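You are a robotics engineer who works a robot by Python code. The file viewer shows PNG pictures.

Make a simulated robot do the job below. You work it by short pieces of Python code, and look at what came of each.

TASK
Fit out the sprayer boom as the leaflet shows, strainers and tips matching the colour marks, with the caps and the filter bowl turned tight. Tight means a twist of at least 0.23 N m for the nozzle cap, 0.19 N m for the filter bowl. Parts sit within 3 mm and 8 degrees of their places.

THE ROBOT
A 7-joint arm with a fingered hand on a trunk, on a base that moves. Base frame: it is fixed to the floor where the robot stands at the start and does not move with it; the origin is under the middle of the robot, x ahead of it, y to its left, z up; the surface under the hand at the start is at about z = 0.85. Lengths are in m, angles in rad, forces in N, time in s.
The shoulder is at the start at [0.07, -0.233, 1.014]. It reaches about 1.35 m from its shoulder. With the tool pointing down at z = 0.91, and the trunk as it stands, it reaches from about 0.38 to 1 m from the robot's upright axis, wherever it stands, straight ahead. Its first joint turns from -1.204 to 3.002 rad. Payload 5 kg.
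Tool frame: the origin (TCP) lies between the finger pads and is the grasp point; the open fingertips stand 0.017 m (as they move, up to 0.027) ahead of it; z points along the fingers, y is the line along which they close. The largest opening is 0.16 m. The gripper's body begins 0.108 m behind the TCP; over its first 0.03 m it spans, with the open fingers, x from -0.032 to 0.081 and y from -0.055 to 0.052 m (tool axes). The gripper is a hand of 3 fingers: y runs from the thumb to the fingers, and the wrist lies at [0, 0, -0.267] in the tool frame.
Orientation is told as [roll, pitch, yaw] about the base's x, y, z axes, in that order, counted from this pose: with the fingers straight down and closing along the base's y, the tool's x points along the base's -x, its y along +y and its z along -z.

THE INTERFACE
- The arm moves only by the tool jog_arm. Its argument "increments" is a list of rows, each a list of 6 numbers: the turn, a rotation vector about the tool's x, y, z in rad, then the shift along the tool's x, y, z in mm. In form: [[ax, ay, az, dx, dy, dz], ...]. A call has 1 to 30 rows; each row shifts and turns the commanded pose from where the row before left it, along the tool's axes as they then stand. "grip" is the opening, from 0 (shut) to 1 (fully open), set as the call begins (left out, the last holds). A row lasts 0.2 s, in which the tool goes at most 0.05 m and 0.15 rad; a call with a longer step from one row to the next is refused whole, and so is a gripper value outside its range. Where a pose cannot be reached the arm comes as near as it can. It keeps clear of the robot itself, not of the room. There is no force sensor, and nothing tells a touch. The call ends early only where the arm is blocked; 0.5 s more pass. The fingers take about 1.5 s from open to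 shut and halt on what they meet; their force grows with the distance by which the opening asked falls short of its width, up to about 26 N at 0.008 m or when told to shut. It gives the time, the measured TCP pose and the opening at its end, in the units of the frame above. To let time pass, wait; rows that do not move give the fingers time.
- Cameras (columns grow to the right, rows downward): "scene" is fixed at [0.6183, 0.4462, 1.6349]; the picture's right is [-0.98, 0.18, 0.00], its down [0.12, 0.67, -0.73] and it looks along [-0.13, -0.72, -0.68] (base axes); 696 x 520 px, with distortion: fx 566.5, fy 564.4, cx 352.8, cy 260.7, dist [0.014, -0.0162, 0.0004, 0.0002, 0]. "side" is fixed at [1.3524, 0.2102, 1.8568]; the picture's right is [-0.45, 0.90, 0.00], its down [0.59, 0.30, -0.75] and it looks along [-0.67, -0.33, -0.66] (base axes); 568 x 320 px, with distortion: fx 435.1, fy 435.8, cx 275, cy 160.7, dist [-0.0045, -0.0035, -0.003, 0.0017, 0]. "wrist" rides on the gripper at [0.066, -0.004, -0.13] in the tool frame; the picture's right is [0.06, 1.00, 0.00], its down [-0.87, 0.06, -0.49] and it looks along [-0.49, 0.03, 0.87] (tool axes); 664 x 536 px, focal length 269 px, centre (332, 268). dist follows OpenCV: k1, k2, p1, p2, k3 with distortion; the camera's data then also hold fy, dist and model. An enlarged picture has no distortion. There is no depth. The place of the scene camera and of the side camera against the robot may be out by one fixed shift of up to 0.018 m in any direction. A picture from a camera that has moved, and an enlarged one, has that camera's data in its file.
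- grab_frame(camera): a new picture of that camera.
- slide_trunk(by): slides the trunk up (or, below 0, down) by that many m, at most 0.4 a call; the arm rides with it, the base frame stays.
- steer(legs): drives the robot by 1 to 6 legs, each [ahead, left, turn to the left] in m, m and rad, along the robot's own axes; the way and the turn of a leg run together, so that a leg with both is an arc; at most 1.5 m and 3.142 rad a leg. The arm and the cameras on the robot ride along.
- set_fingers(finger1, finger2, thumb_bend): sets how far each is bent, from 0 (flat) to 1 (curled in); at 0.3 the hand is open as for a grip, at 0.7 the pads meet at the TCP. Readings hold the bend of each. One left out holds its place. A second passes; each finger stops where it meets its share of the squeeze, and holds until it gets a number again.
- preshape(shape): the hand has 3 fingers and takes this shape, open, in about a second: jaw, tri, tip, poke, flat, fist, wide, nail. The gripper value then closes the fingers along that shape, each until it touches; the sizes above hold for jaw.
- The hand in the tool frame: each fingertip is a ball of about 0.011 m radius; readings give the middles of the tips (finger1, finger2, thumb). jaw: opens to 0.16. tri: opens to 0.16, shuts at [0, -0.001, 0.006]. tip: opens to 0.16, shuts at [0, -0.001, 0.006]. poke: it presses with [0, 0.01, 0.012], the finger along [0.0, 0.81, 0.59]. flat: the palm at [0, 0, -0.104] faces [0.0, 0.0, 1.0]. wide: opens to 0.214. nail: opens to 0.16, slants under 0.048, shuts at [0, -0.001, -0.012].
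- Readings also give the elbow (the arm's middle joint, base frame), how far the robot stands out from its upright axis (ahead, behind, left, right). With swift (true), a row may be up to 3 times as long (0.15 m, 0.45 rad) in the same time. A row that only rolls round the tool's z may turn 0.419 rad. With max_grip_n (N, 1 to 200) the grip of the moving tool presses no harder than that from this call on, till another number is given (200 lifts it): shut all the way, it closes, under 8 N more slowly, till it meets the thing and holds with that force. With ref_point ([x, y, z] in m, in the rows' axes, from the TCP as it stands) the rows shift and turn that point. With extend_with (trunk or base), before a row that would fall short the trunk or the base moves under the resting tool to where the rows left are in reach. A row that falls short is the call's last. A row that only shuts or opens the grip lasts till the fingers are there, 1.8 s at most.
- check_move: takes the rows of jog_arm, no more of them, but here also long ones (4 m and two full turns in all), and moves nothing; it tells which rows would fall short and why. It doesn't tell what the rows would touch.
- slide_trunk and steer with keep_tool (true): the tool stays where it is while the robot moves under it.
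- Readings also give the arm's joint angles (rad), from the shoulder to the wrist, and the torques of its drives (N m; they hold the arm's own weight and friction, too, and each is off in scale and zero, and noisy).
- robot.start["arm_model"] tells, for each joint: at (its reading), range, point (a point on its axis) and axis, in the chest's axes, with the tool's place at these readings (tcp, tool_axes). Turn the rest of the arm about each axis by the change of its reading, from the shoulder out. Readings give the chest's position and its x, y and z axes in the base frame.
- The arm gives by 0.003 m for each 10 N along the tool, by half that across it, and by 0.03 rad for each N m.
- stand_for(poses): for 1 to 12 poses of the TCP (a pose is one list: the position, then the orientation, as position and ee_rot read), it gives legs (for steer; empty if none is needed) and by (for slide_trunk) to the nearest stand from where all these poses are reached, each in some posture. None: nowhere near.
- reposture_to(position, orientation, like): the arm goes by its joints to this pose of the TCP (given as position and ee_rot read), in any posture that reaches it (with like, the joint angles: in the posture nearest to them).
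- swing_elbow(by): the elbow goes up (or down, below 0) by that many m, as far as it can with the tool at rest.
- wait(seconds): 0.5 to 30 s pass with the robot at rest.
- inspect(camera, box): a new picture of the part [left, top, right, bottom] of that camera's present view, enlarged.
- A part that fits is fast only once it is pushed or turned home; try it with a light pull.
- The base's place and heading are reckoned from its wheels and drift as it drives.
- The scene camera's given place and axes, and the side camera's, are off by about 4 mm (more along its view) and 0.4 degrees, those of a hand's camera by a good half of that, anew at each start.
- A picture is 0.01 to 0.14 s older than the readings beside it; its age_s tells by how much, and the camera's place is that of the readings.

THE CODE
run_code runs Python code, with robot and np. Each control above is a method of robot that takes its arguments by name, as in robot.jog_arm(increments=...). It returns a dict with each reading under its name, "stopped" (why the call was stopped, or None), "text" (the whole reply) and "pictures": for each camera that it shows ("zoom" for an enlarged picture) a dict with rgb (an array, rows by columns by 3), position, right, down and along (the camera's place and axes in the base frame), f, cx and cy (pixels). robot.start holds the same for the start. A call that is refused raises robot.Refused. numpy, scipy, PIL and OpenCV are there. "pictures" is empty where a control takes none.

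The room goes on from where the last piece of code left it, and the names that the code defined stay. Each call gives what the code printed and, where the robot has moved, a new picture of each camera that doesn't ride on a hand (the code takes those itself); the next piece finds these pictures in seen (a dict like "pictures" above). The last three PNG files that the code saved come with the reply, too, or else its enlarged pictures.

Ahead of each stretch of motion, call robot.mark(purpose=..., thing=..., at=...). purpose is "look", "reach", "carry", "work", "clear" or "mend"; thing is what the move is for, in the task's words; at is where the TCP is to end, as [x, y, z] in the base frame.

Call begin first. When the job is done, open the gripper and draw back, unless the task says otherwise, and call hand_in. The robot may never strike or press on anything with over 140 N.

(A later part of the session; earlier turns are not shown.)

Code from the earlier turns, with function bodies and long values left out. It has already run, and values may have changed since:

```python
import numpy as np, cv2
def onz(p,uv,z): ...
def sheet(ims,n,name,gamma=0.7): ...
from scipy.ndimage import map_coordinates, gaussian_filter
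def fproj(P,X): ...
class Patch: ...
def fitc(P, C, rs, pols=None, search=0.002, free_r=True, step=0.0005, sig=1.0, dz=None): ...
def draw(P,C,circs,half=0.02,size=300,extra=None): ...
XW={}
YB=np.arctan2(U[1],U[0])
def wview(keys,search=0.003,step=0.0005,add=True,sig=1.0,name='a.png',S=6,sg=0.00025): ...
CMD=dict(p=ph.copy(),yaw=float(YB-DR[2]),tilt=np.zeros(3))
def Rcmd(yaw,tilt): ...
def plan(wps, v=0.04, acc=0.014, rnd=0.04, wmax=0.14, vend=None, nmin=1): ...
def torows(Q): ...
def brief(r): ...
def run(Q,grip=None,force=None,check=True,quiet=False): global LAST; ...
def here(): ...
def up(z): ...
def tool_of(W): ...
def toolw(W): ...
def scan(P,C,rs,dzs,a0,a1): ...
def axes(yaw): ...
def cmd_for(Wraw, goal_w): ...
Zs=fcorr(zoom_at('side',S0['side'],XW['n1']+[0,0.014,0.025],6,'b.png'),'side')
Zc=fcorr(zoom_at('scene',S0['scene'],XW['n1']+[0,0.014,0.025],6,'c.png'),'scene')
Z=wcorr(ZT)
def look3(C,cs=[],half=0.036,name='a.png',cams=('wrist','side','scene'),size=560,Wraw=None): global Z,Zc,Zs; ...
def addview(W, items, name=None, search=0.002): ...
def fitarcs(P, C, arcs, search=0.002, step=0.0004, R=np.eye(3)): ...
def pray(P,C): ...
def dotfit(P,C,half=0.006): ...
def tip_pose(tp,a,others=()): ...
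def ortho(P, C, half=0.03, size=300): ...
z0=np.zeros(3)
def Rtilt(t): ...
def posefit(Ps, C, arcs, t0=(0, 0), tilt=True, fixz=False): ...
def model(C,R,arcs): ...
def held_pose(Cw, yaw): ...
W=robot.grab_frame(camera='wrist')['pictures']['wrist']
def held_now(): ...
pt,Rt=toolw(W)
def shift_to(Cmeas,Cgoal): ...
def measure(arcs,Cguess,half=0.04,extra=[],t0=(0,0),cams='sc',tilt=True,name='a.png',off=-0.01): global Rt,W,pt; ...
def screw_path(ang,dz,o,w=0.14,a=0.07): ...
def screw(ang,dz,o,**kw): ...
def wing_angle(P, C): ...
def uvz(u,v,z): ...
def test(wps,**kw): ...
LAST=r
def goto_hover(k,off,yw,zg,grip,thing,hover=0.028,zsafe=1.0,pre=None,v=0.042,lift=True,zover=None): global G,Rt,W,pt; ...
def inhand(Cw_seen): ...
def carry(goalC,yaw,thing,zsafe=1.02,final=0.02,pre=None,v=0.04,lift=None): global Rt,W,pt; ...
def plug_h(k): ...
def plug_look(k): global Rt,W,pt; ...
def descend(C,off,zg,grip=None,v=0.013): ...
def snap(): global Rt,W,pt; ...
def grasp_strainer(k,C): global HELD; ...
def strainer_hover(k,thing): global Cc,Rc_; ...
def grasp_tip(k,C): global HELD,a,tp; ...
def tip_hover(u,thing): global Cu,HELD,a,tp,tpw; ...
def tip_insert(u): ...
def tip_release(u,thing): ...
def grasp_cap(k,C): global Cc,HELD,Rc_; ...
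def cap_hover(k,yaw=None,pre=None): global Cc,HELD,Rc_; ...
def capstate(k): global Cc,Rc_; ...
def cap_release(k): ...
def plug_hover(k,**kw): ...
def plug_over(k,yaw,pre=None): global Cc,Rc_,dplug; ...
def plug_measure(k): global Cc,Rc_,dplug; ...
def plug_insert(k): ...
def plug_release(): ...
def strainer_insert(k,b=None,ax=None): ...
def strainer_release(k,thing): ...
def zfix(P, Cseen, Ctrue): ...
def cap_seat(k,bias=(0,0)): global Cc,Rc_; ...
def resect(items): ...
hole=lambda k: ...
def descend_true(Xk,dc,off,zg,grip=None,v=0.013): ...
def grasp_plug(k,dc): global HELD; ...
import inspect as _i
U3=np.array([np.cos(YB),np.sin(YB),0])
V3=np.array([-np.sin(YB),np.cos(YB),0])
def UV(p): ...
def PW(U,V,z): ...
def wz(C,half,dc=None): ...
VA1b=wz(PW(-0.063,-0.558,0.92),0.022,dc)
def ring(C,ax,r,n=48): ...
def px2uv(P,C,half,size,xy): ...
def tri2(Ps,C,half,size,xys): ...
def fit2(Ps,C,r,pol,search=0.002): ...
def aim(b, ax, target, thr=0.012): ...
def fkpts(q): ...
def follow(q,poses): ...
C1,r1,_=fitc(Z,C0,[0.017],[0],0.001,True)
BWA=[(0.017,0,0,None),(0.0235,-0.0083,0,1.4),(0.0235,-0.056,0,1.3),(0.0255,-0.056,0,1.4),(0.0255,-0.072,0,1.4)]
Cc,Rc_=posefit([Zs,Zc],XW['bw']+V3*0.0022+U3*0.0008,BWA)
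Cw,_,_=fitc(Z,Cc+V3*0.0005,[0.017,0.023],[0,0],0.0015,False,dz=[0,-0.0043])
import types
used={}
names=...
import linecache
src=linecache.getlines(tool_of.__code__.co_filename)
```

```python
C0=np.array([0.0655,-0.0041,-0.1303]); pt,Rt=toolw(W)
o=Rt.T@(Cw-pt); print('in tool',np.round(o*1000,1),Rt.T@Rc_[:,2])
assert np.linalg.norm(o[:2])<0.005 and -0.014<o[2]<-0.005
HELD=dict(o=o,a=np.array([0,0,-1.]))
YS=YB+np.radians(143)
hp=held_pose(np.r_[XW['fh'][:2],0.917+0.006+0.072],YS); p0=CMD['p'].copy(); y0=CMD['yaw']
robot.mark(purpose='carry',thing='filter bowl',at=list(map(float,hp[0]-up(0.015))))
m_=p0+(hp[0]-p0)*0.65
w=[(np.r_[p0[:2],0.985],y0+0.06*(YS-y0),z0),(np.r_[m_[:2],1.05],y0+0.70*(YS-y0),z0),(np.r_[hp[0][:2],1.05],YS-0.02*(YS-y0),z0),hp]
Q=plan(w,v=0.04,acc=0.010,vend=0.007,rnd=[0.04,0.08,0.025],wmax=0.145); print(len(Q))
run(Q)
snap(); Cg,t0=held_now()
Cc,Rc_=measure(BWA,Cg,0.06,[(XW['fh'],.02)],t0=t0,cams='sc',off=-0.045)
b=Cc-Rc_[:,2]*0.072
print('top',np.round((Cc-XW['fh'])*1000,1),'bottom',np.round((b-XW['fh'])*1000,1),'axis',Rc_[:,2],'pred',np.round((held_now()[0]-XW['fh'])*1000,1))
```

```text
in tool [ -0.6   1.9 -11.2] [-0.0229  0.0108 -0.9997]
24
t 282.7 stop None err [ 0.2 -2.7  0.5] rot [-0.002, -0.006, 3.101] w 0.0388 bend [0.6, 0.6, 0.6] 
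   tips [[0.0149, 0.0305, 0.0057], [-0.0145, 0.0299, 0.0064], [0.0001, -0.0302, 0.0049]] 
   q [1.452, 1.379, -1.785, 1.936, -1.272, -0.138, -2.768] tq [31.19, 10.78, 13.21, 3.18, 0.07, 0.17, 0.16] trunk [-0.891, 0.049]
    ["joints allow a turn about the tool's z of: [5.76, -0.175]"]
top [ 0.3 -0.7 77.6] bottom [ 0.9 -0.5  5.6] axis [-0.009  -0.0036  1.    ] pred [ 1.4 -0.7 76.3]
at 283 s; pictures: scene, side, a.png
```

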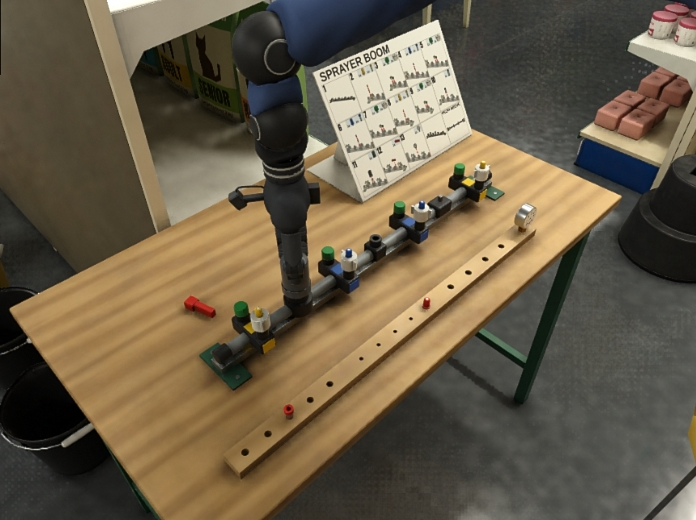

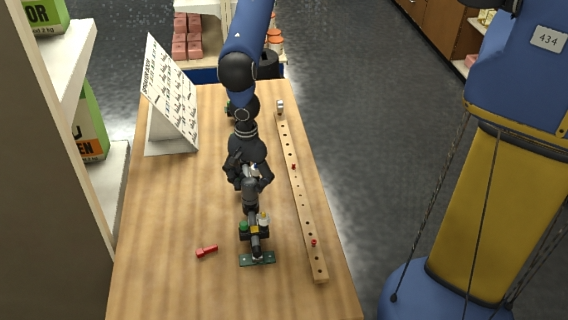

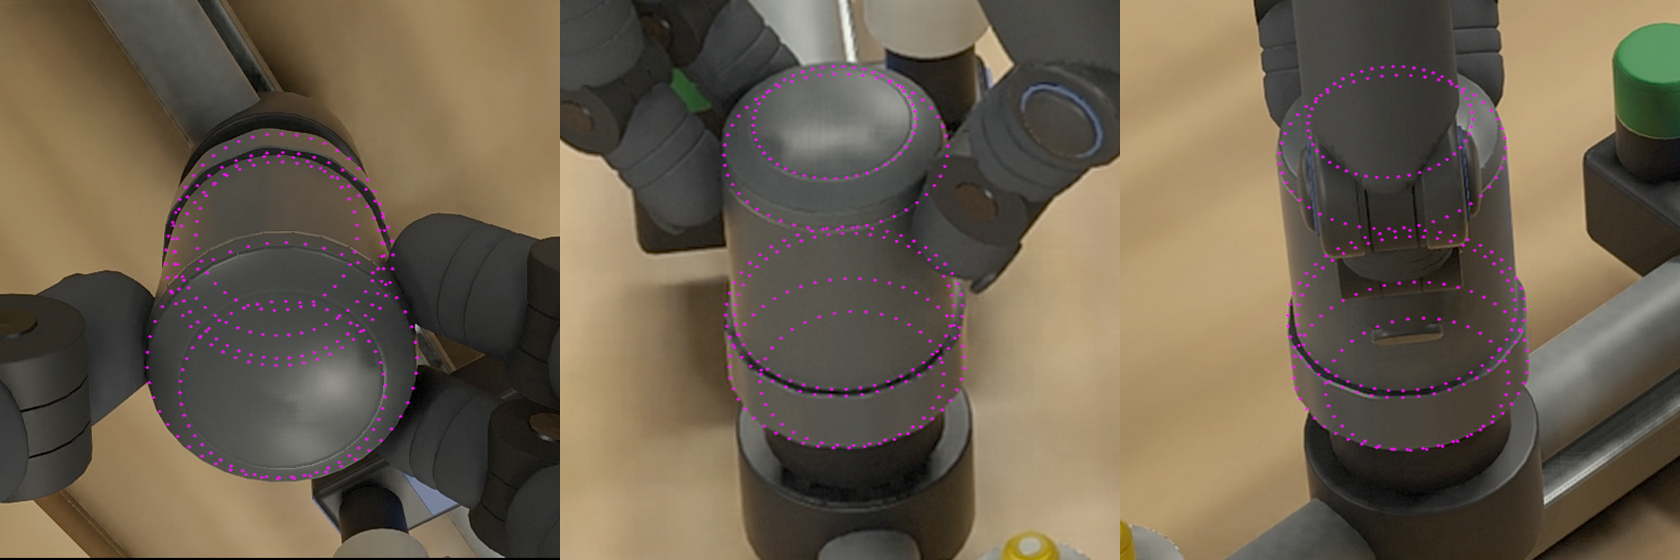

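```python
y=CMD['yaw']; c=CMD['p']+np.array([-0.0006,0.00055,0]); dz=XW['fh'][2]-0.012-b[2]
run(plan([(c-up(0.003),y),(c+up(dz),y)],v=0.005,acc=0.004,rnd=0.001))
def bowlstate(zg,name='a.png'):
    global Cc,Rc_,Cw
    Cc,Rc_=measure(BWA,XW['fh']+up(zg),0.055,[(XW['fh']-up(0.014),.026)],cams='sc',off=-0.04,tilt=False,name=name)
    Cw,_,_=fitc(Z,Cc,[0.017,0.023],[0,0],0.003,False,dz=[0,-0.0043])
    print('top',np.round((Cc-XW['fh'])*1000,1),'gap to shoulder',round((Cc[2]-0.072-XW['fh'][2]+0.014)*1000,1),'in tool',np.round(Rt.T@(Cw-pt)*1000,1),'hand',round(np.degrees(np.arctan2(-Rt[1,0],-Rt[0,0])),1))
bowlstate(0.061)
```

```text
t 283.9 stop None err [-0.4  0.3  6.5] rot [0.0, 0.004, 3.102] w 0.0389 bend [0.6, 0.61, 0.6] 
   tips [[0.0149, 0.0305, 0.0057], [-0.0145, 0.0299, 0.0064], [-0.0008, -0.0301, 0.0036]] 
   q [1.429, 1.377, -1.789, 1.93, -1.241, -0.155, -2.775] tq [21.23, 8.24, 7.91, 2.07, 0.35, 0.3, 0.1] trunk [-0.895, 0.045]
    ["joints allow a turn about the tool's z of: [5.76, -0.175]"]
top [ 0.1  0.  67.5] gap to shoulder 9.5 in tool [ -0.2   1.8 -13. ] hand 177.8
at 284 s; pictures: scene, side, a.png
```

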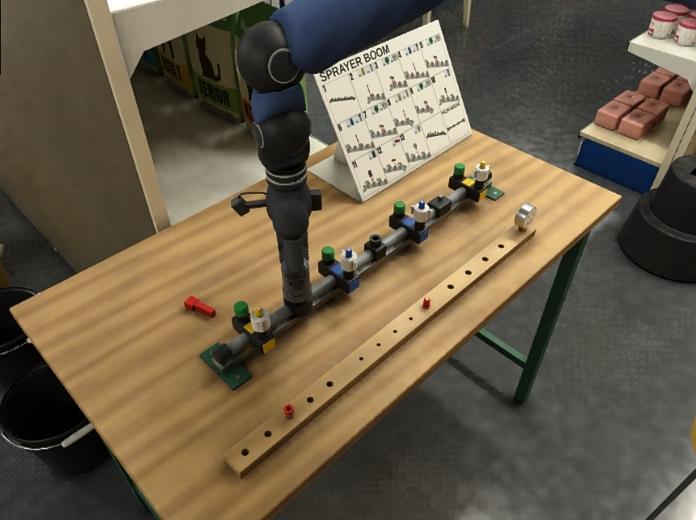

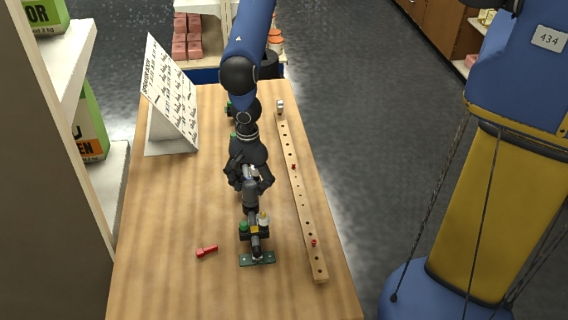

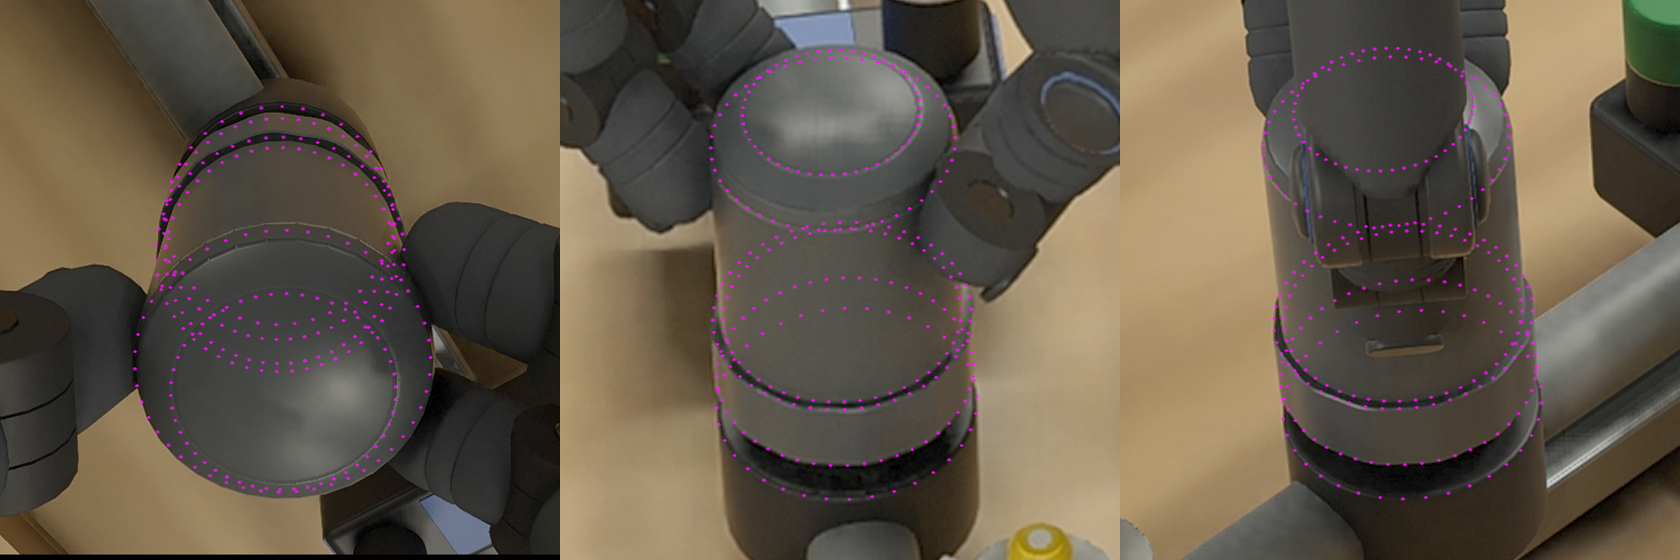

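```python
robot.mark(purpose='work',thing='filter bowl',at=list(map(float,CMD['p']+up(0.002))))
BO_=np.array([-0.0003,0.0018,-0.012])
screw(np.radians(120),0.002,BO_)
bowlstate(0.0655)
```

```text
t 286.4 stop None err [-0.7 -1.3  2.6] rot [0.003, -0.003, 1.004] w 0.0396 bend [0.61, 0.61, 0.6] 
   tips [[0.0149, 0.0305, 0.0057], [-0.0145, 0.0299, 0.0064], [-0.0002, -0.0309, 0.0036]] 
   q [1.309, 1.375, -1.662, 1.913, -1.258, -0.164, -0.693] tq [24.05, 18.35, 9.94, 2.14, -0.47, 0.32, 0.24] trunk [-0.895, 0.045]
    ["joints allow a turn about the tool's z of: [3.665, -2.269]"]
top [ 0.1  0.2 66.6] gap to shoulder 8.6 in tool [ -0.5   1.4 -12.4] hand 57.5
at 286 s; pictures: scene, side, a.png
```

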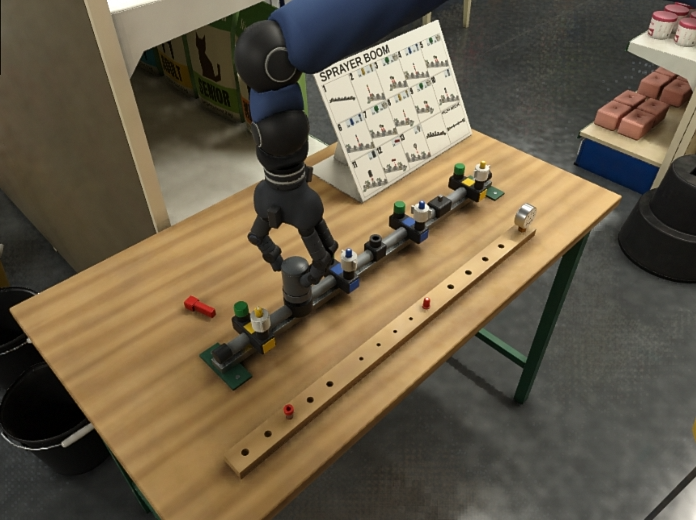

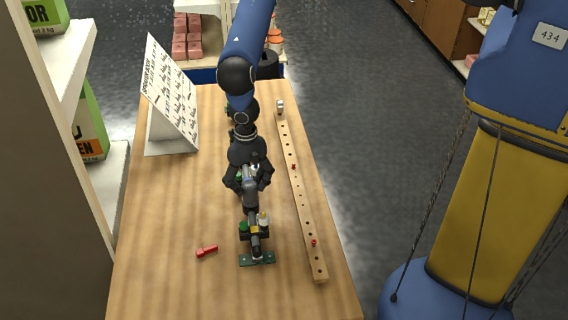

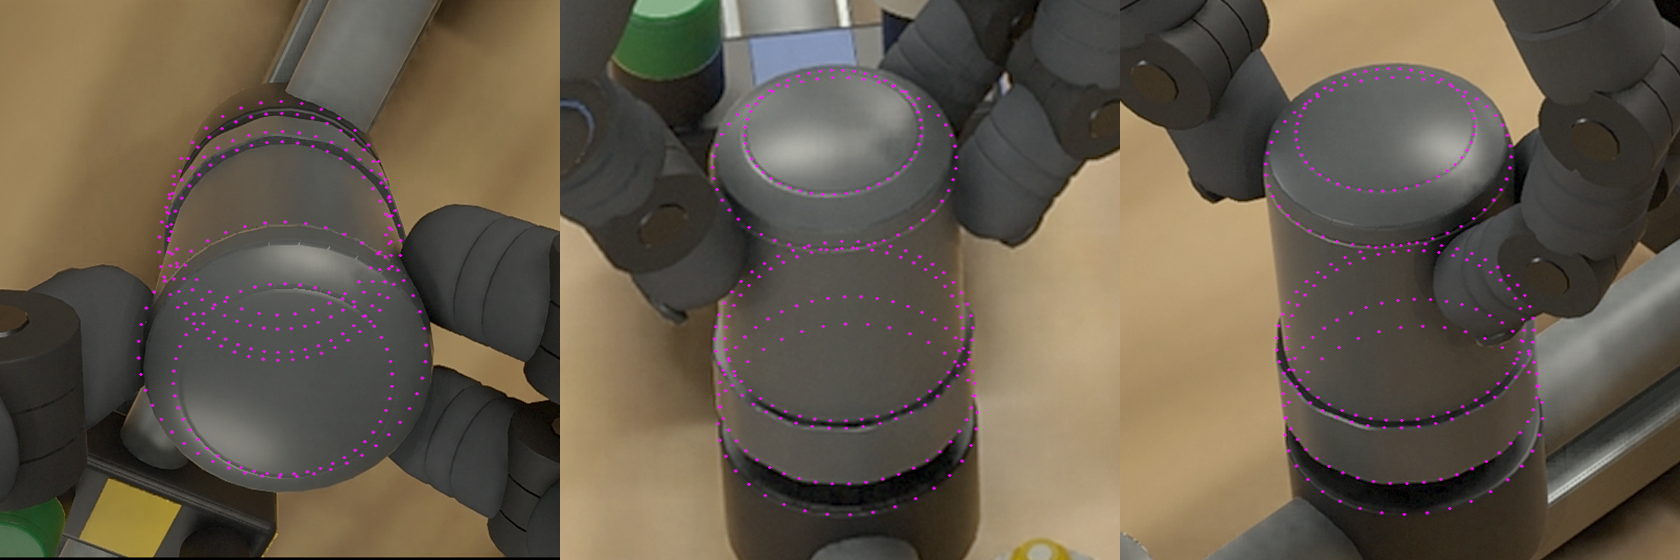

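```python
def collar_phase(P,C,dz=-0.056):
    # phase (deg, mod 30) of the twelve-sided collar in the table frame, from its upper outer edge
    v=P['position']-C; az=np.arctan2(v[1],v[0]); g=cv2.GaussianBlur(np.asarray(P['rgb']).astype(float).mean(2),(0,0),1.0)
    th=az+np.linspace(-1.2,1.2,160); best=[]
    for ph in np.arange(0,30,0.5):
        rel=(th-np.radians(ph))%(np.pi/6)-np.pi/12; shape=np.cos(np.pi/12)/np.cos(rel); sc=0
        for dzz in (dz,-0.072):
            s=[]
            for R0 in np.arange(0.0250,0.0272,0.0001):
                f=lambda r:map_coordinates(g,fproj(P,C+np.c_[r*np.cos(th),r*np.sin(th),np.full(len(th),dzz)]).T[::-1],order=1,mode='nearest')
                s.append(np.abs(f(R0*shape+0.00015)-f(R0*shape-0.00015)).mean())
            sc+=max(s)
        best.append(sc)
    best=np.array(best); return 0.5*int(np.argmax(best)),round(best.max()/best.mean(),2)
def bowl_angle():
    hand=np.degrees(np.arctan2(-Rt[1,0],-Rt[0,0])); r=[collar_phase(P,c_) for P,c_ in ((Z,Cw),(Zc,Cc),(Zs,Cc))]
    print('collar phase',r,'minus hand',[round((x[0]-hand)%30,1) for x in r])
bowl_angle()
robot.mark(purpose='work',thing='filter bowl',at=list(map(float,CMD['p']-up(0.0012))))
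screw(np.radians(205),-0.0012,BO_)
bowlstate(0.065); bowl_angle()
```

```text
collar phase [(8.0, np.float64(1.31)), (8.5, np.float64(1.25)), (9.0, np.float64(1.1))] minus hand [np.float64(10.5), np.float64(11.0), np.float64(11.5)]
t 289.7 stop None err [-0.3 -1.4  2.6] rot [0.0, -0.001, -2.569] w 0.0394 bend [0.61, 0.61, 0.6] 
   tips [[0.0149, 0.0305, 0.0057], [-0.0145, 0.0299, 0.0064], [-0.0002, -0.0309, 0.0036]] 
   q [1.19, 1.375, -1.532, 1.918, -1.276, -0.187, 2.878] tq [25.06, 25.21, 10.99, 2.45, -0.37, 0.25, 0.09] trunk [-0.902, 0.038]
    ["joints allow a turn about the tool's z of: [0.0, -5.76]"]
top [ 0.  -0.  64.7] gap to shoulder 6.7 in tool [ -0.2   1.6 -12.9] hand -147.2
collar phase [(13.0, np.float64(1.3)), (13.5, np.float64(1.24)), (13.5, np.float64(1.09))] minus hand [np.float64(10.2), np.float64(10.7), np.float64(10.7)]
at 290 s; pictures: scene, side, a.png
```

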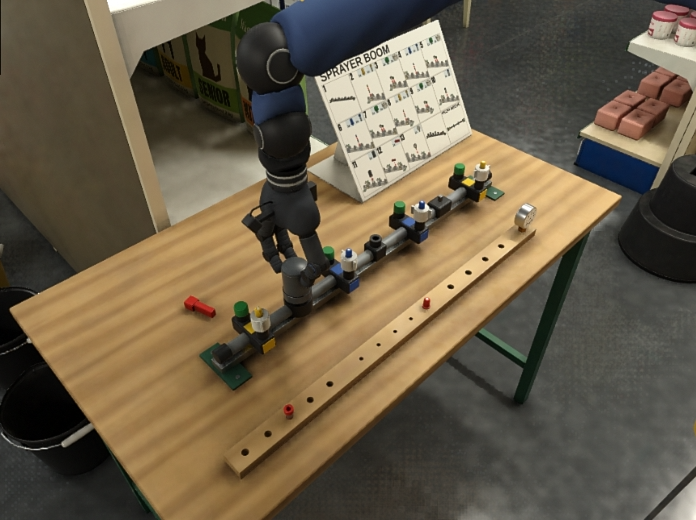

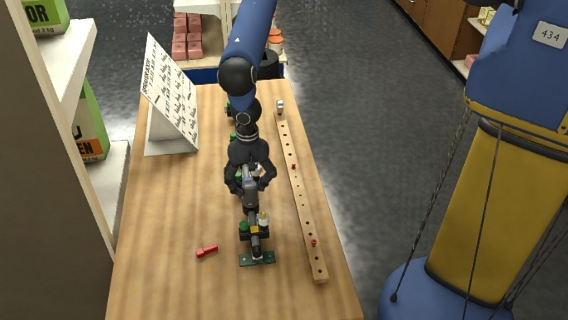

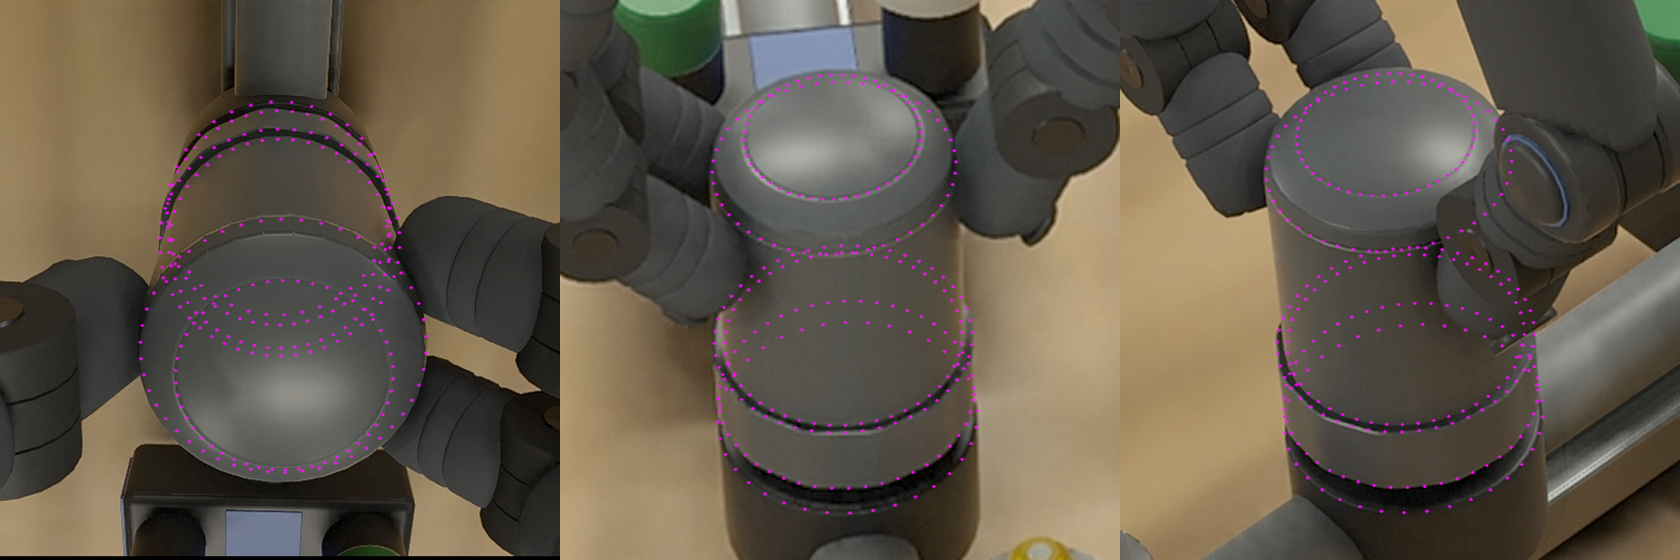

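```python
PITCH=0.0031
def windback(ang,rise):
    q=here(); q1=q.copy(); q1[2]+=rise*0.6; q2=q.copy(); q2[2]+=rise
    sv=dict(CMD); CMD['p']=q2[:3].copy()
    for w_,a_ in ((0.40,0.13),(0.28,0.1)):
        CMD['p']=q2[:3].copy(); Q=np.vstack([q1,q2,screw_path(-ang,0,BO_,w_,a_)]); CMD.update(sv)
        try: return run(Q,grip=0.40)
        except robot.Refused as e: print('refused',e)
def j7(n=4):
    return LAST['joint torques'][6]
robot.mark(purpose='work',thing='filter bowl',at=list(map(float,CMD['p']+up(0.0025))))
windback(np.radians(325),0.0025)
run(here(),grip=0,force=15)
bowlstate(0.0647); bowl_angle()
```

```text
t 294.0 stop None err [-1.1 -1.8 -0.1] rot [-0.002, -0.004, 3.103] w 0.0642 bend [0.54, 0.54, 0.54] 
   tips [[0.0155, 0.042, 0.0062], [-0.0156, 0.042, 0.0062], [-0.0001, -0.0437, 0.0044]] 
   q [1.319, 1.372, -1.686, 1.916, -1.248, -0.171, -2.784] tq [29.57, 17.47, 13.29, 2.42, 0.3, 0.15, 0.25] trunk [-0.902, 0.038]
    ["joints allow a turn about the tool's z of: [5.76, -0.175]"]
t 295.5 stop None err [-1.2 -1.8 -0.3] rot [-0.003, -0.001, 3.097] w 0.0412 bend [0.6, 0.61, 0.59] 
   tips [[0.0149, 0.0302, 0.0053], [-0.0148, 0.0292, 0.0064], [-0.0003, -0.0321, 0.0046]] 
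   q [1.319, 1.372, -1.686, 1.916, -1.248, -0.171, -2.78] tq [29.98, 17.35, 13.01, 2.85, 0.24, -0.2, 0.2] trunk [-0.902, 0.038]
    ["joints allow a turn about the tool's z of: [5.76, -0.175]"]
top [ 0.1  0.1 64.8] gap to shoulder 6.8 in tool [  0.5   1.1 -13. ] hand 177.5
collar phase [(14.0, np.float64(1.31)), (13.5, np.float64(1.25)), (14.0, np.float64(1.08))] minus hand [np.float64(16.5), np.float64(16.0), np.float64(16.5)]
at 295 s; pictures: scene, side, a.png
```

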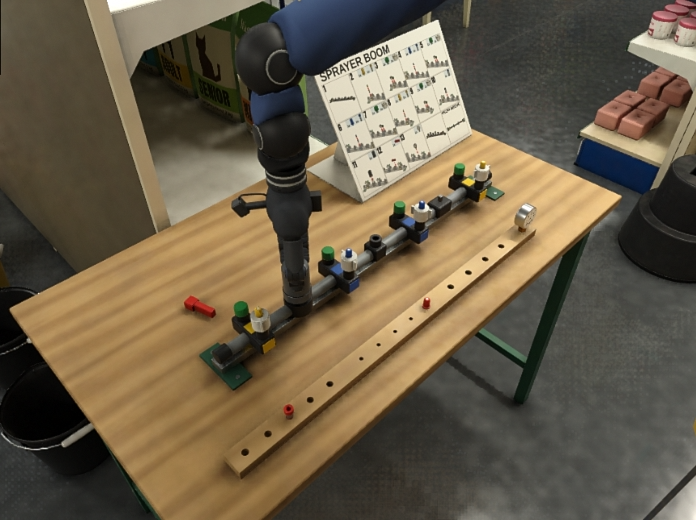

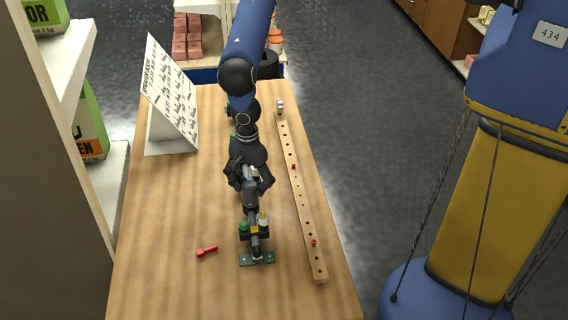

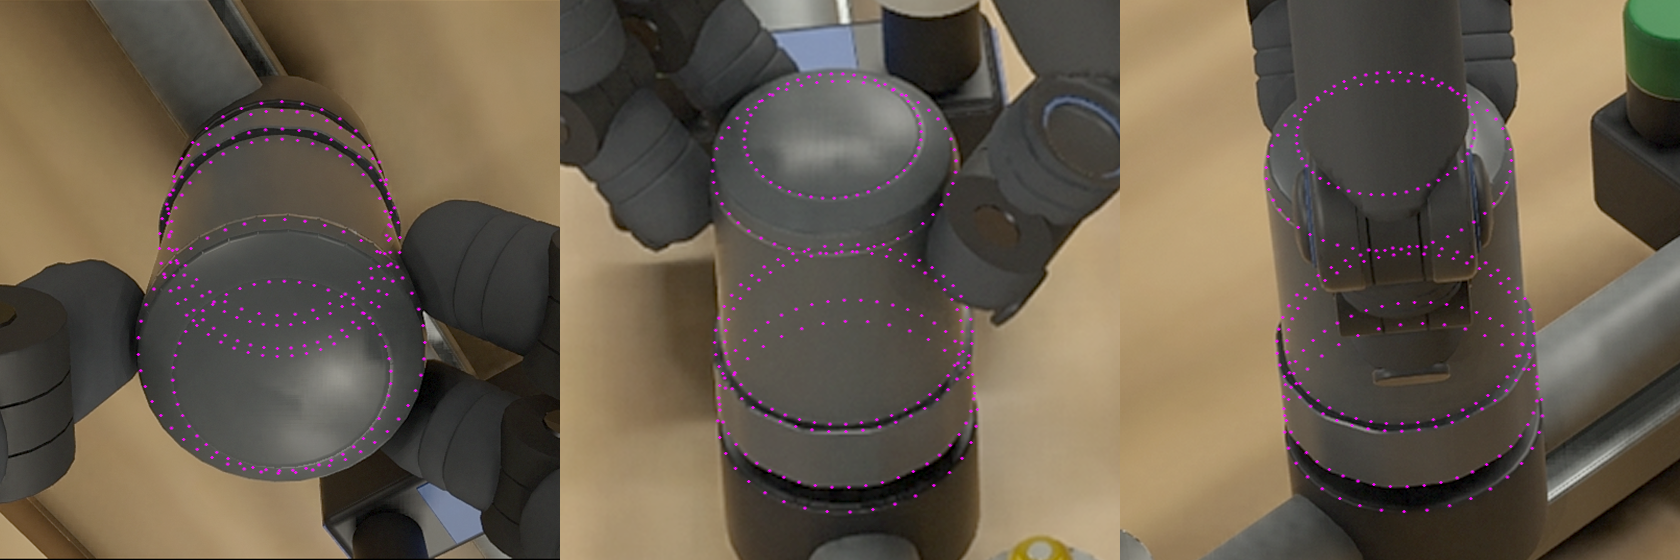

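```python
TOT=325
def turn_chunks(chunks):
    global TOT
    for d in chunks:
        dz=-PITCH*d/360-0.0001
        robot.mark(purpose='work',thing='filter bowl',at=list(map(float,CMD['p']+up(dz))))
        r=screw(np.radians(d),dz,BO_,quiet=True); TOT+=d
        print(TOT,'j7',r['joint torques'][6],'q7',r['joint angles'][6],'w',r['width'],np.round((np.array(r['position'])-CMD['p'])*1000,1))
        if r['joint torques'][6]>0.36: return True
    return False
print(turn_chunks([60,90,90,85]))
bowlstate(0.0647-PITCH*(TOT-325)/360); bowl_angle()
```

```text
385 j7 0.18 q7 -1.749 w 0.0404 [-1.4  0.5  0.6]
475 j7 0.1 q7 -0.185 w 0.0404 [-0.  -0.5  1.2]
565 j7 0.1 q7 1.389 w 0.0403 [-0.4 -2.3  0.3]
650 j7 0.12 q7 2.878 w 0.0403 [-0.1 -0.6  1.7]
False
top [ 0.1  0.  62.1] gap to shoulder 4.1 in tool [ -0.7   1.6 -11.8] hand -147.5
collar phase [(19.0, np.float64(1.28)), (18.5, np.float64(1.24)), (19.0, np.float64(1.08))] minus hand [np.float64(16.5), np.float64(16.0), np.float64(16.5)]
at 303 s; pictures: scene, side, a.png
```

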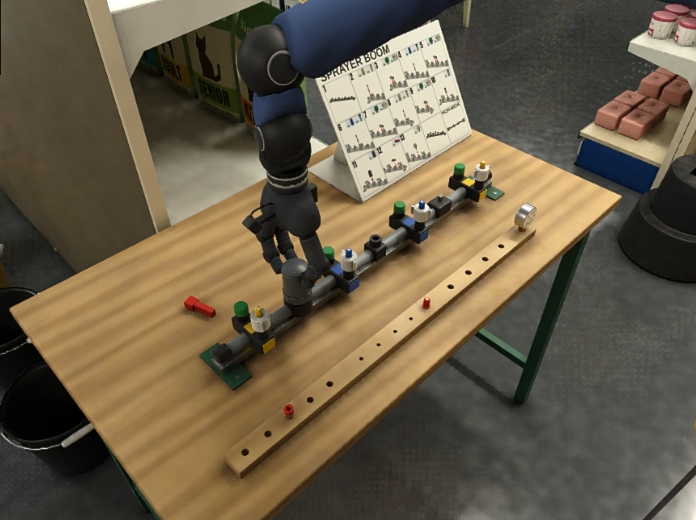

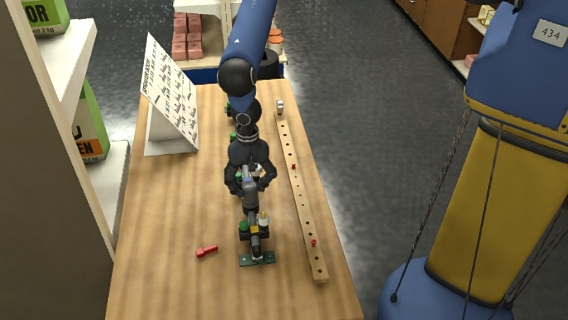

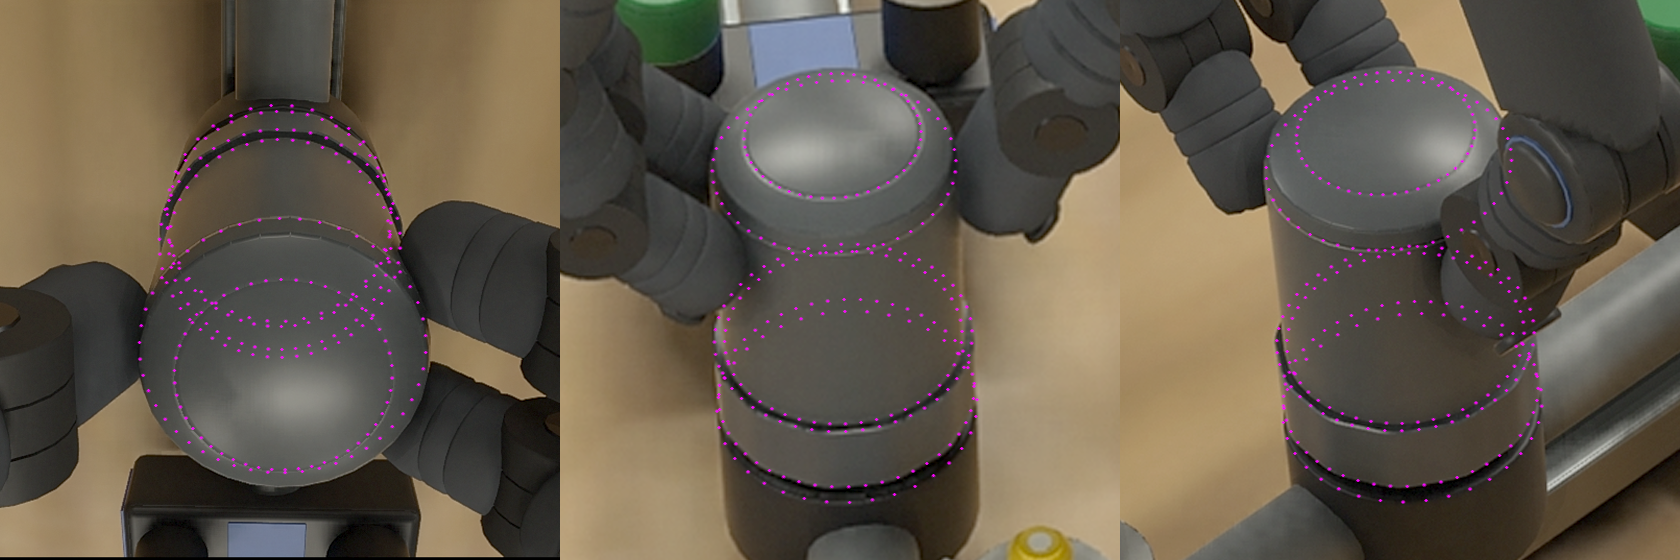

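```python
PITCH=0.003
robot.mark(purpose='work',thing='filter bowl',at=list(map(float,CMD['p']+up(0.0005))))
windback(np.radians(325),0.0005)
run(here(),grip=0,force=15,quiet=True)
t_=turn_chunks([100,180,45]); print(t_)
bowlstate(0.0621-PITCH*(TOT-650)/360); bowl_angle()
```

```text
t 308.8 stop None err [-0.7 -1.2  0.6] rot [-0.002, -0.004, 3.099] w 0.064 bend [0.54, 0.54, 0.54] 
   tips [[0.0149, 0.042, 0.0052], [-0.0148, 0.043, 0.0058], [0.0, -0.0431, 0.0044]] 
   q [1.248, 1.365, -1.625, 1.906, -1.243, -0.185, -2.791] tq [29.95, 21.25, 12.54, 3.31, 0.0, 0.09, 0.17] trunk [-0.909, 0.031]
    ["joints allow a turn about the tool's z of: [5.76, -0.175]"]
750 j7 0.13 q7 -1.047 w 0.0399 [-1.9  0.2  0.7]
930 j7 0.25 q7 2.087 w 0.0398 [ 0.4 -2.2  0.4]
975 j7 0.18 q7 2.873 w 0.0397 [-1.3 -1.8  0.6]
False
top [ 0.1  0.  59.4] gap to shoulder 1.4 in tool [ -0.1   1.  -12.5] hand -147.3
collar phase [(24.0, np.float64(1.25)), (23.5, np.float64(1.2)), (25.0, np.float64(1.11))] minus hand [np.float64(21.3), np.float64(20.8), np.float64(22.3)]
at 318 s; pictures: scene, side, a.png
```

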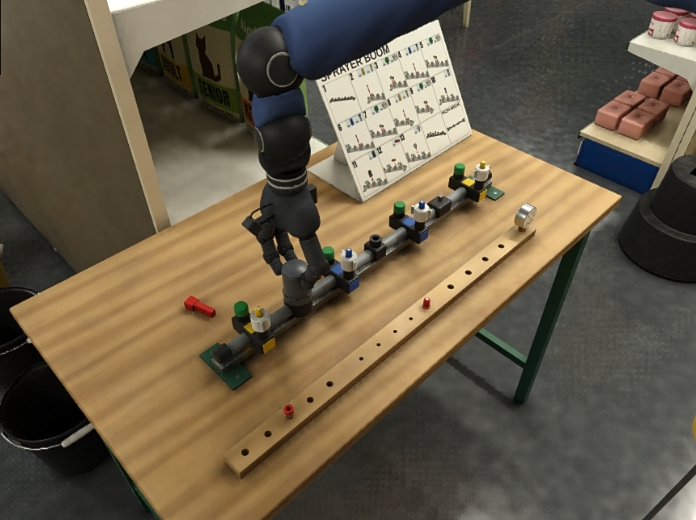

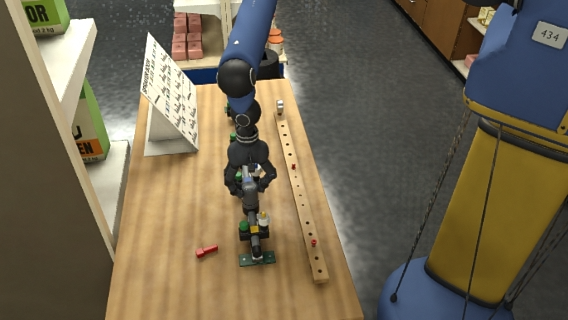

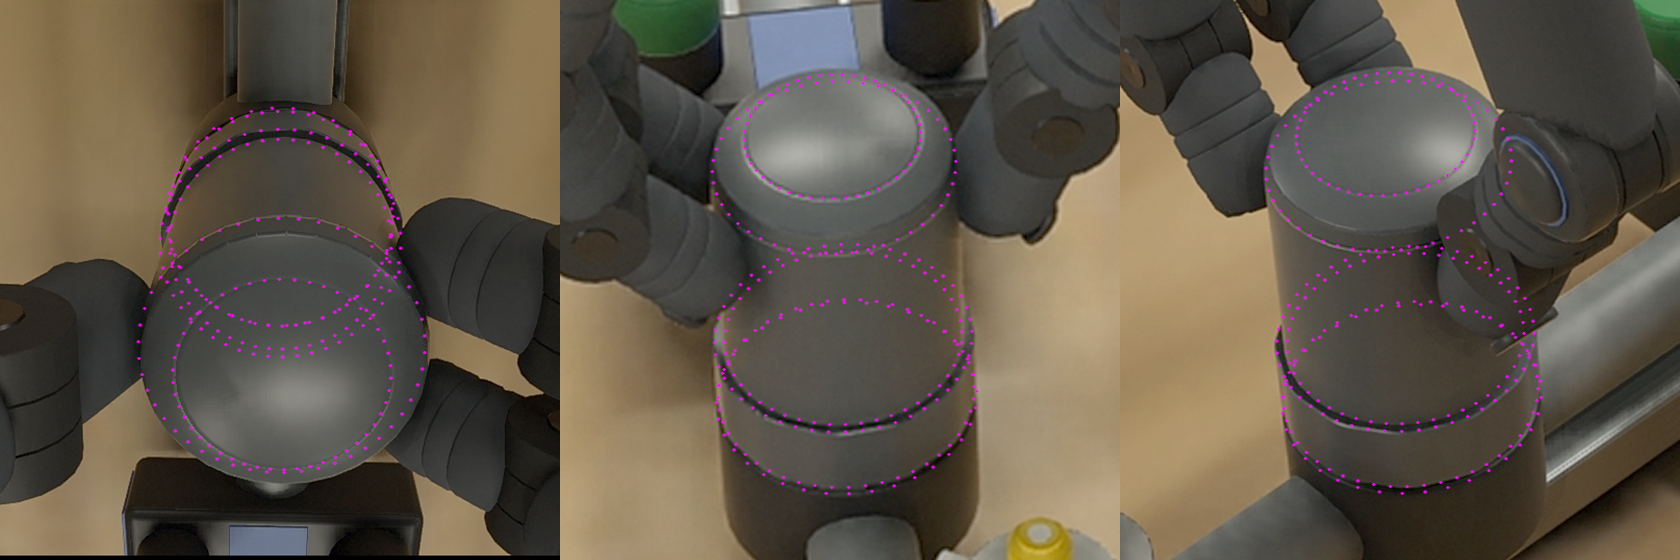

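```python
Cl=PW(0.46,-0.67,0.86)
look3(Cl,[],0.045,'a.png',cams=('side','scene'),size=800); LVs,LVc=Zs,Zc
Cv=PW(-0.063,-0.558,0.915)
look3(Cv,[],0.035,'b.png',cams=('side','scene'),size=800); VAs,VAc=Zs,Zc
snap(); LVw=wz(Cl,0.045)
sheet([np.asarray(LVw['rgb']),np.asarray(VA1b['rgb'])],2,'c.png',0.6)
```

```text
at 318 s; pictures: a.png, b.png, c.png
```

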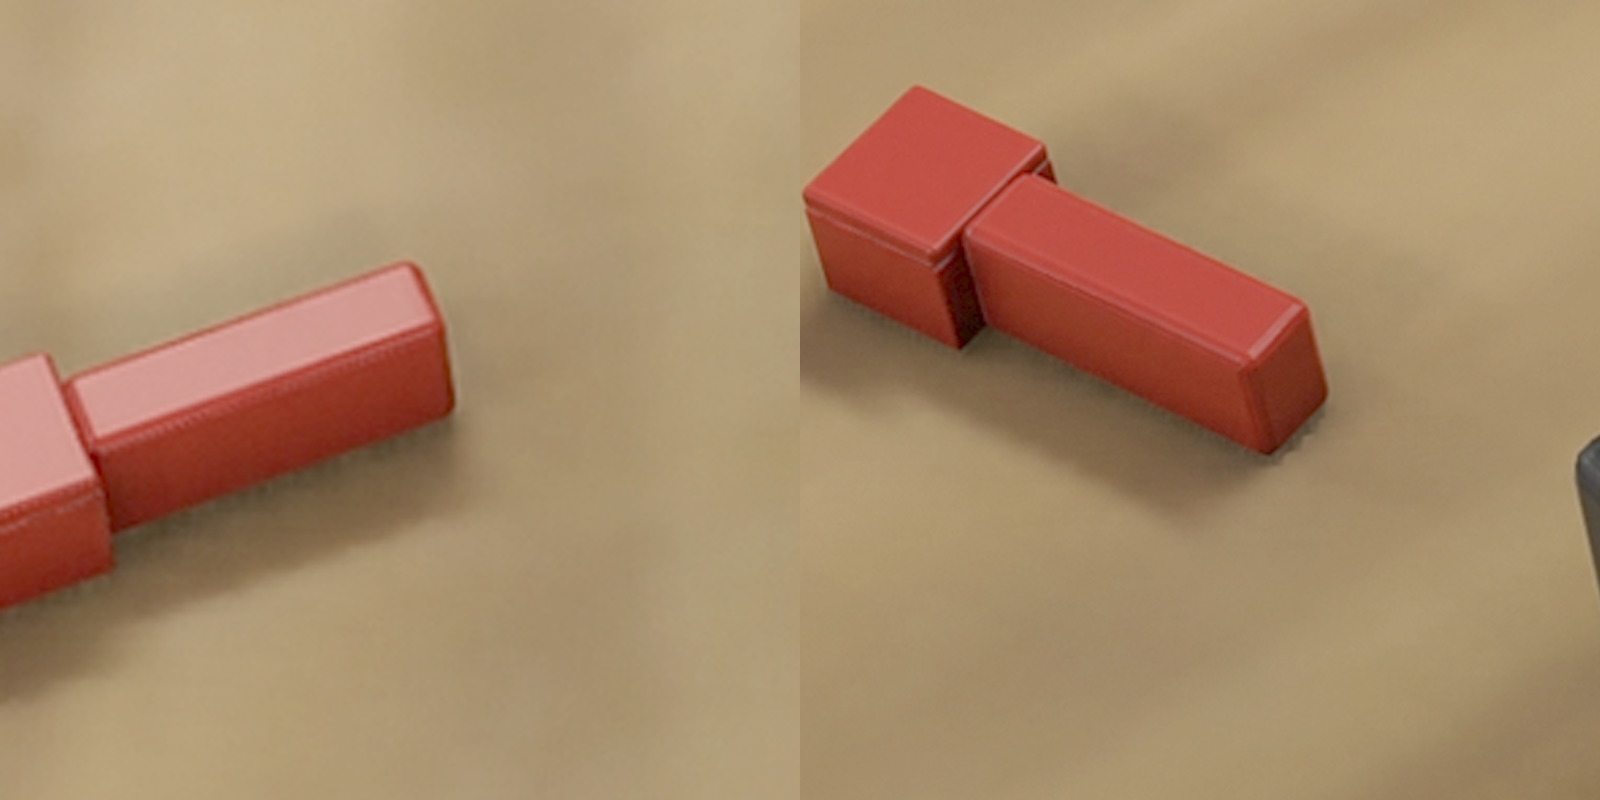

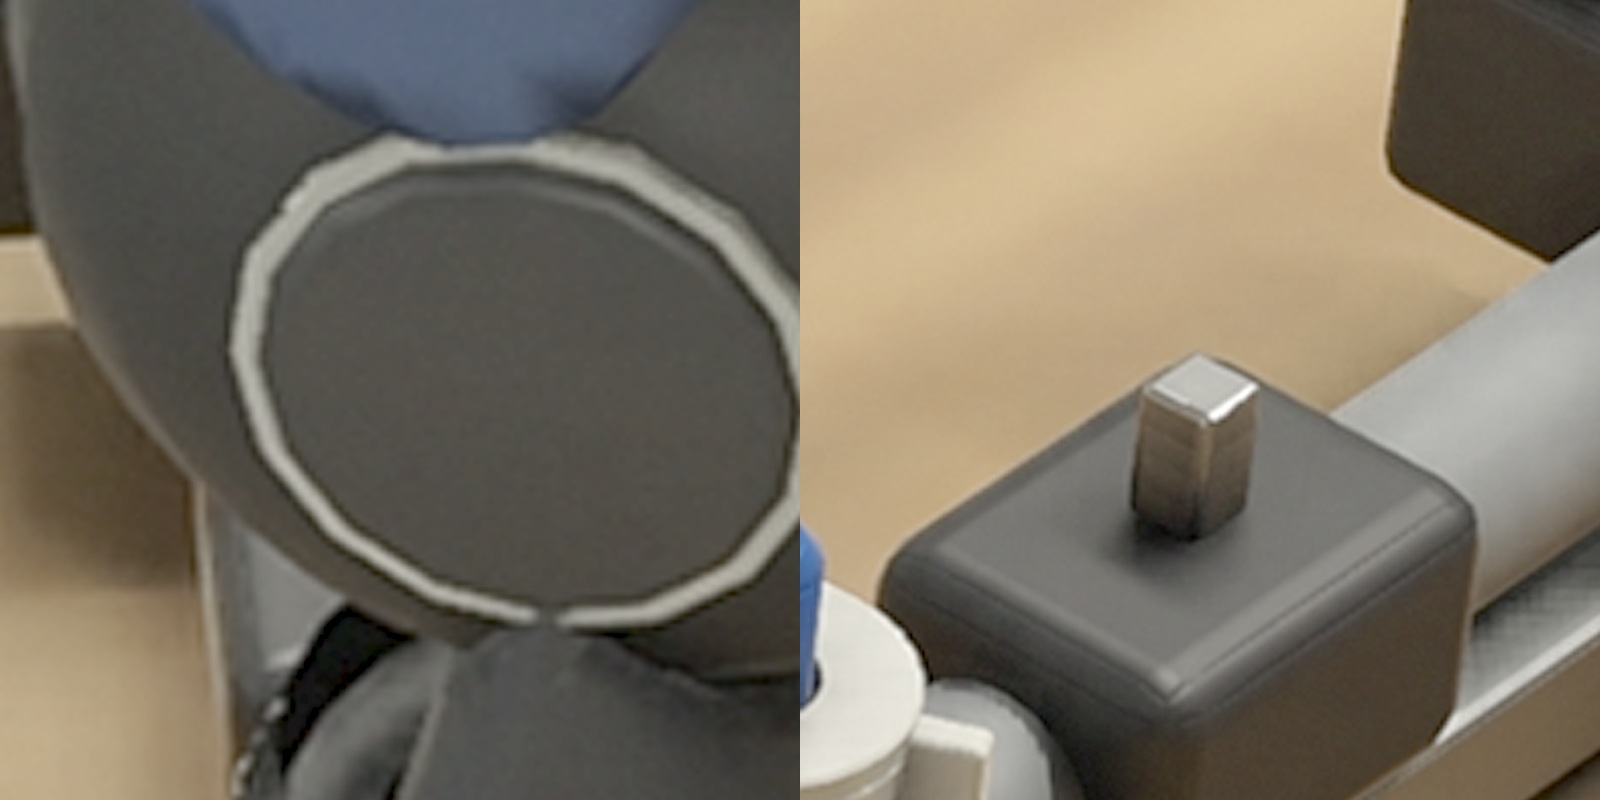

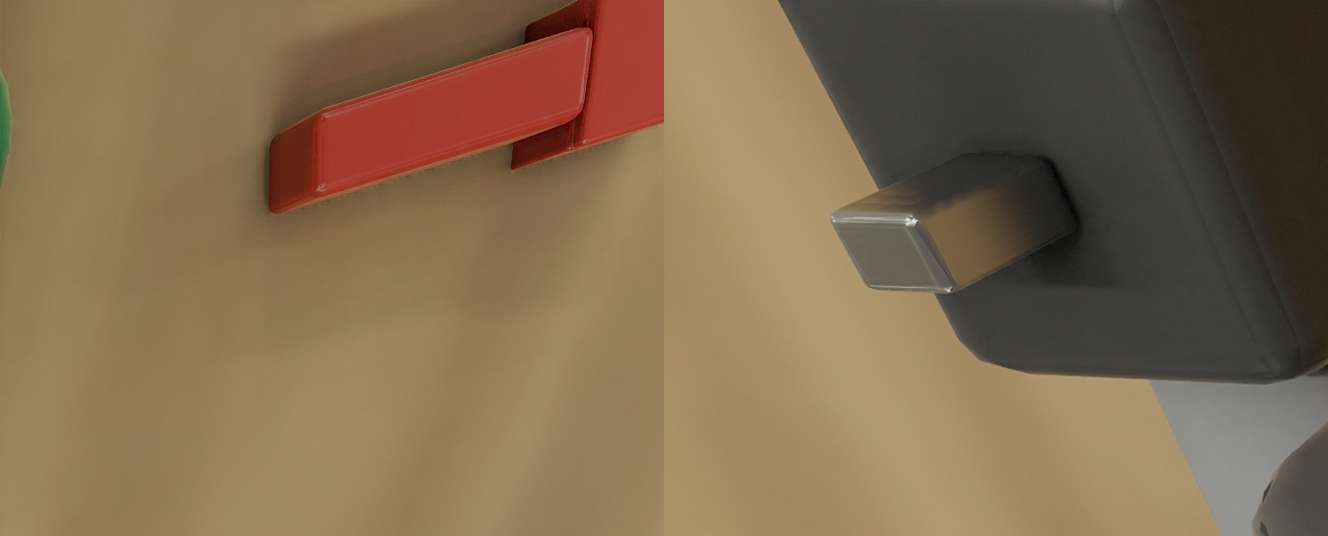

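```python
for a_,b_,nm in (((48,354),(246,145),'hub corner -U,+V'),((98,484),(134,256),'hub corner +U,+V'),((112,572),(160,349),'hub bottom'),((412,263),(502,298),'handle end top far'),((440,320),(447,360),'handle end near')):
    p_,e=tri2((LVs,LVc),Cl,0.045,800,[a_,b_]); print(nm,UV(p_),round(e[0]*1000,2))
zt=0.8688
hc=[onz(LVc,px2uv(LVc,Cl,0.045,800,xy),zt) for xy in ((115,85),(246,145),(134,256),(3,192))]
print([UV(p_) for p_ in hc]); Hc=np.mean(hc,0); print(UV(Hc),[np.linalg.norm(hc[i]-hc[i-1]) for i in range(4)])
Cl2=Hc-up(0.008)+V3*0.02
look3(Cl2,[],0.045,'a.png',cams=('side','scene'),size=800); LVs,LVc=Zs,Zc
LVw=wz(Cl2,0.045)
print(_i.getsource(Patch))
```

```text
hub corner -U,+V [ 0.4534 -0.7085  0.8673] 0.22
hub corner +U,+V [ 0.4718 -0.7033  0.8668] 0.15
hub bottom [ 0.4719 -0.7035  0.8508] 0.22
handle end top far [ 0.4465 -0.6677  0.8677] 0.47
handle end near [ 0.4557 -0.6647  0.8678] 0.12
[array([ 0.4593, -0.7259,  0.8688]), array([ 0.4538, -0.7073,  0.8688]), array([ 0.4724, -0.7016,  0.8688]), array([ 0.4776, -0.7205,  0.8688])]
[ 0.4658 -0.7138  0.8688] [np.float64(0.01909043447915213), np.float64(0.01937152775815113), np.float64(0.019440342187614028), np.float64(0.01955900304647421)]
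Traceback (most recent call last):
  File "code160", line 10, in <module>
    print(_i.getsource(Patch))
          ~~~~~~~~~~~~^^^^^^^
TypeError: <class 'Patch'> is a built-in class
at 318 s; pictures: a.png
```

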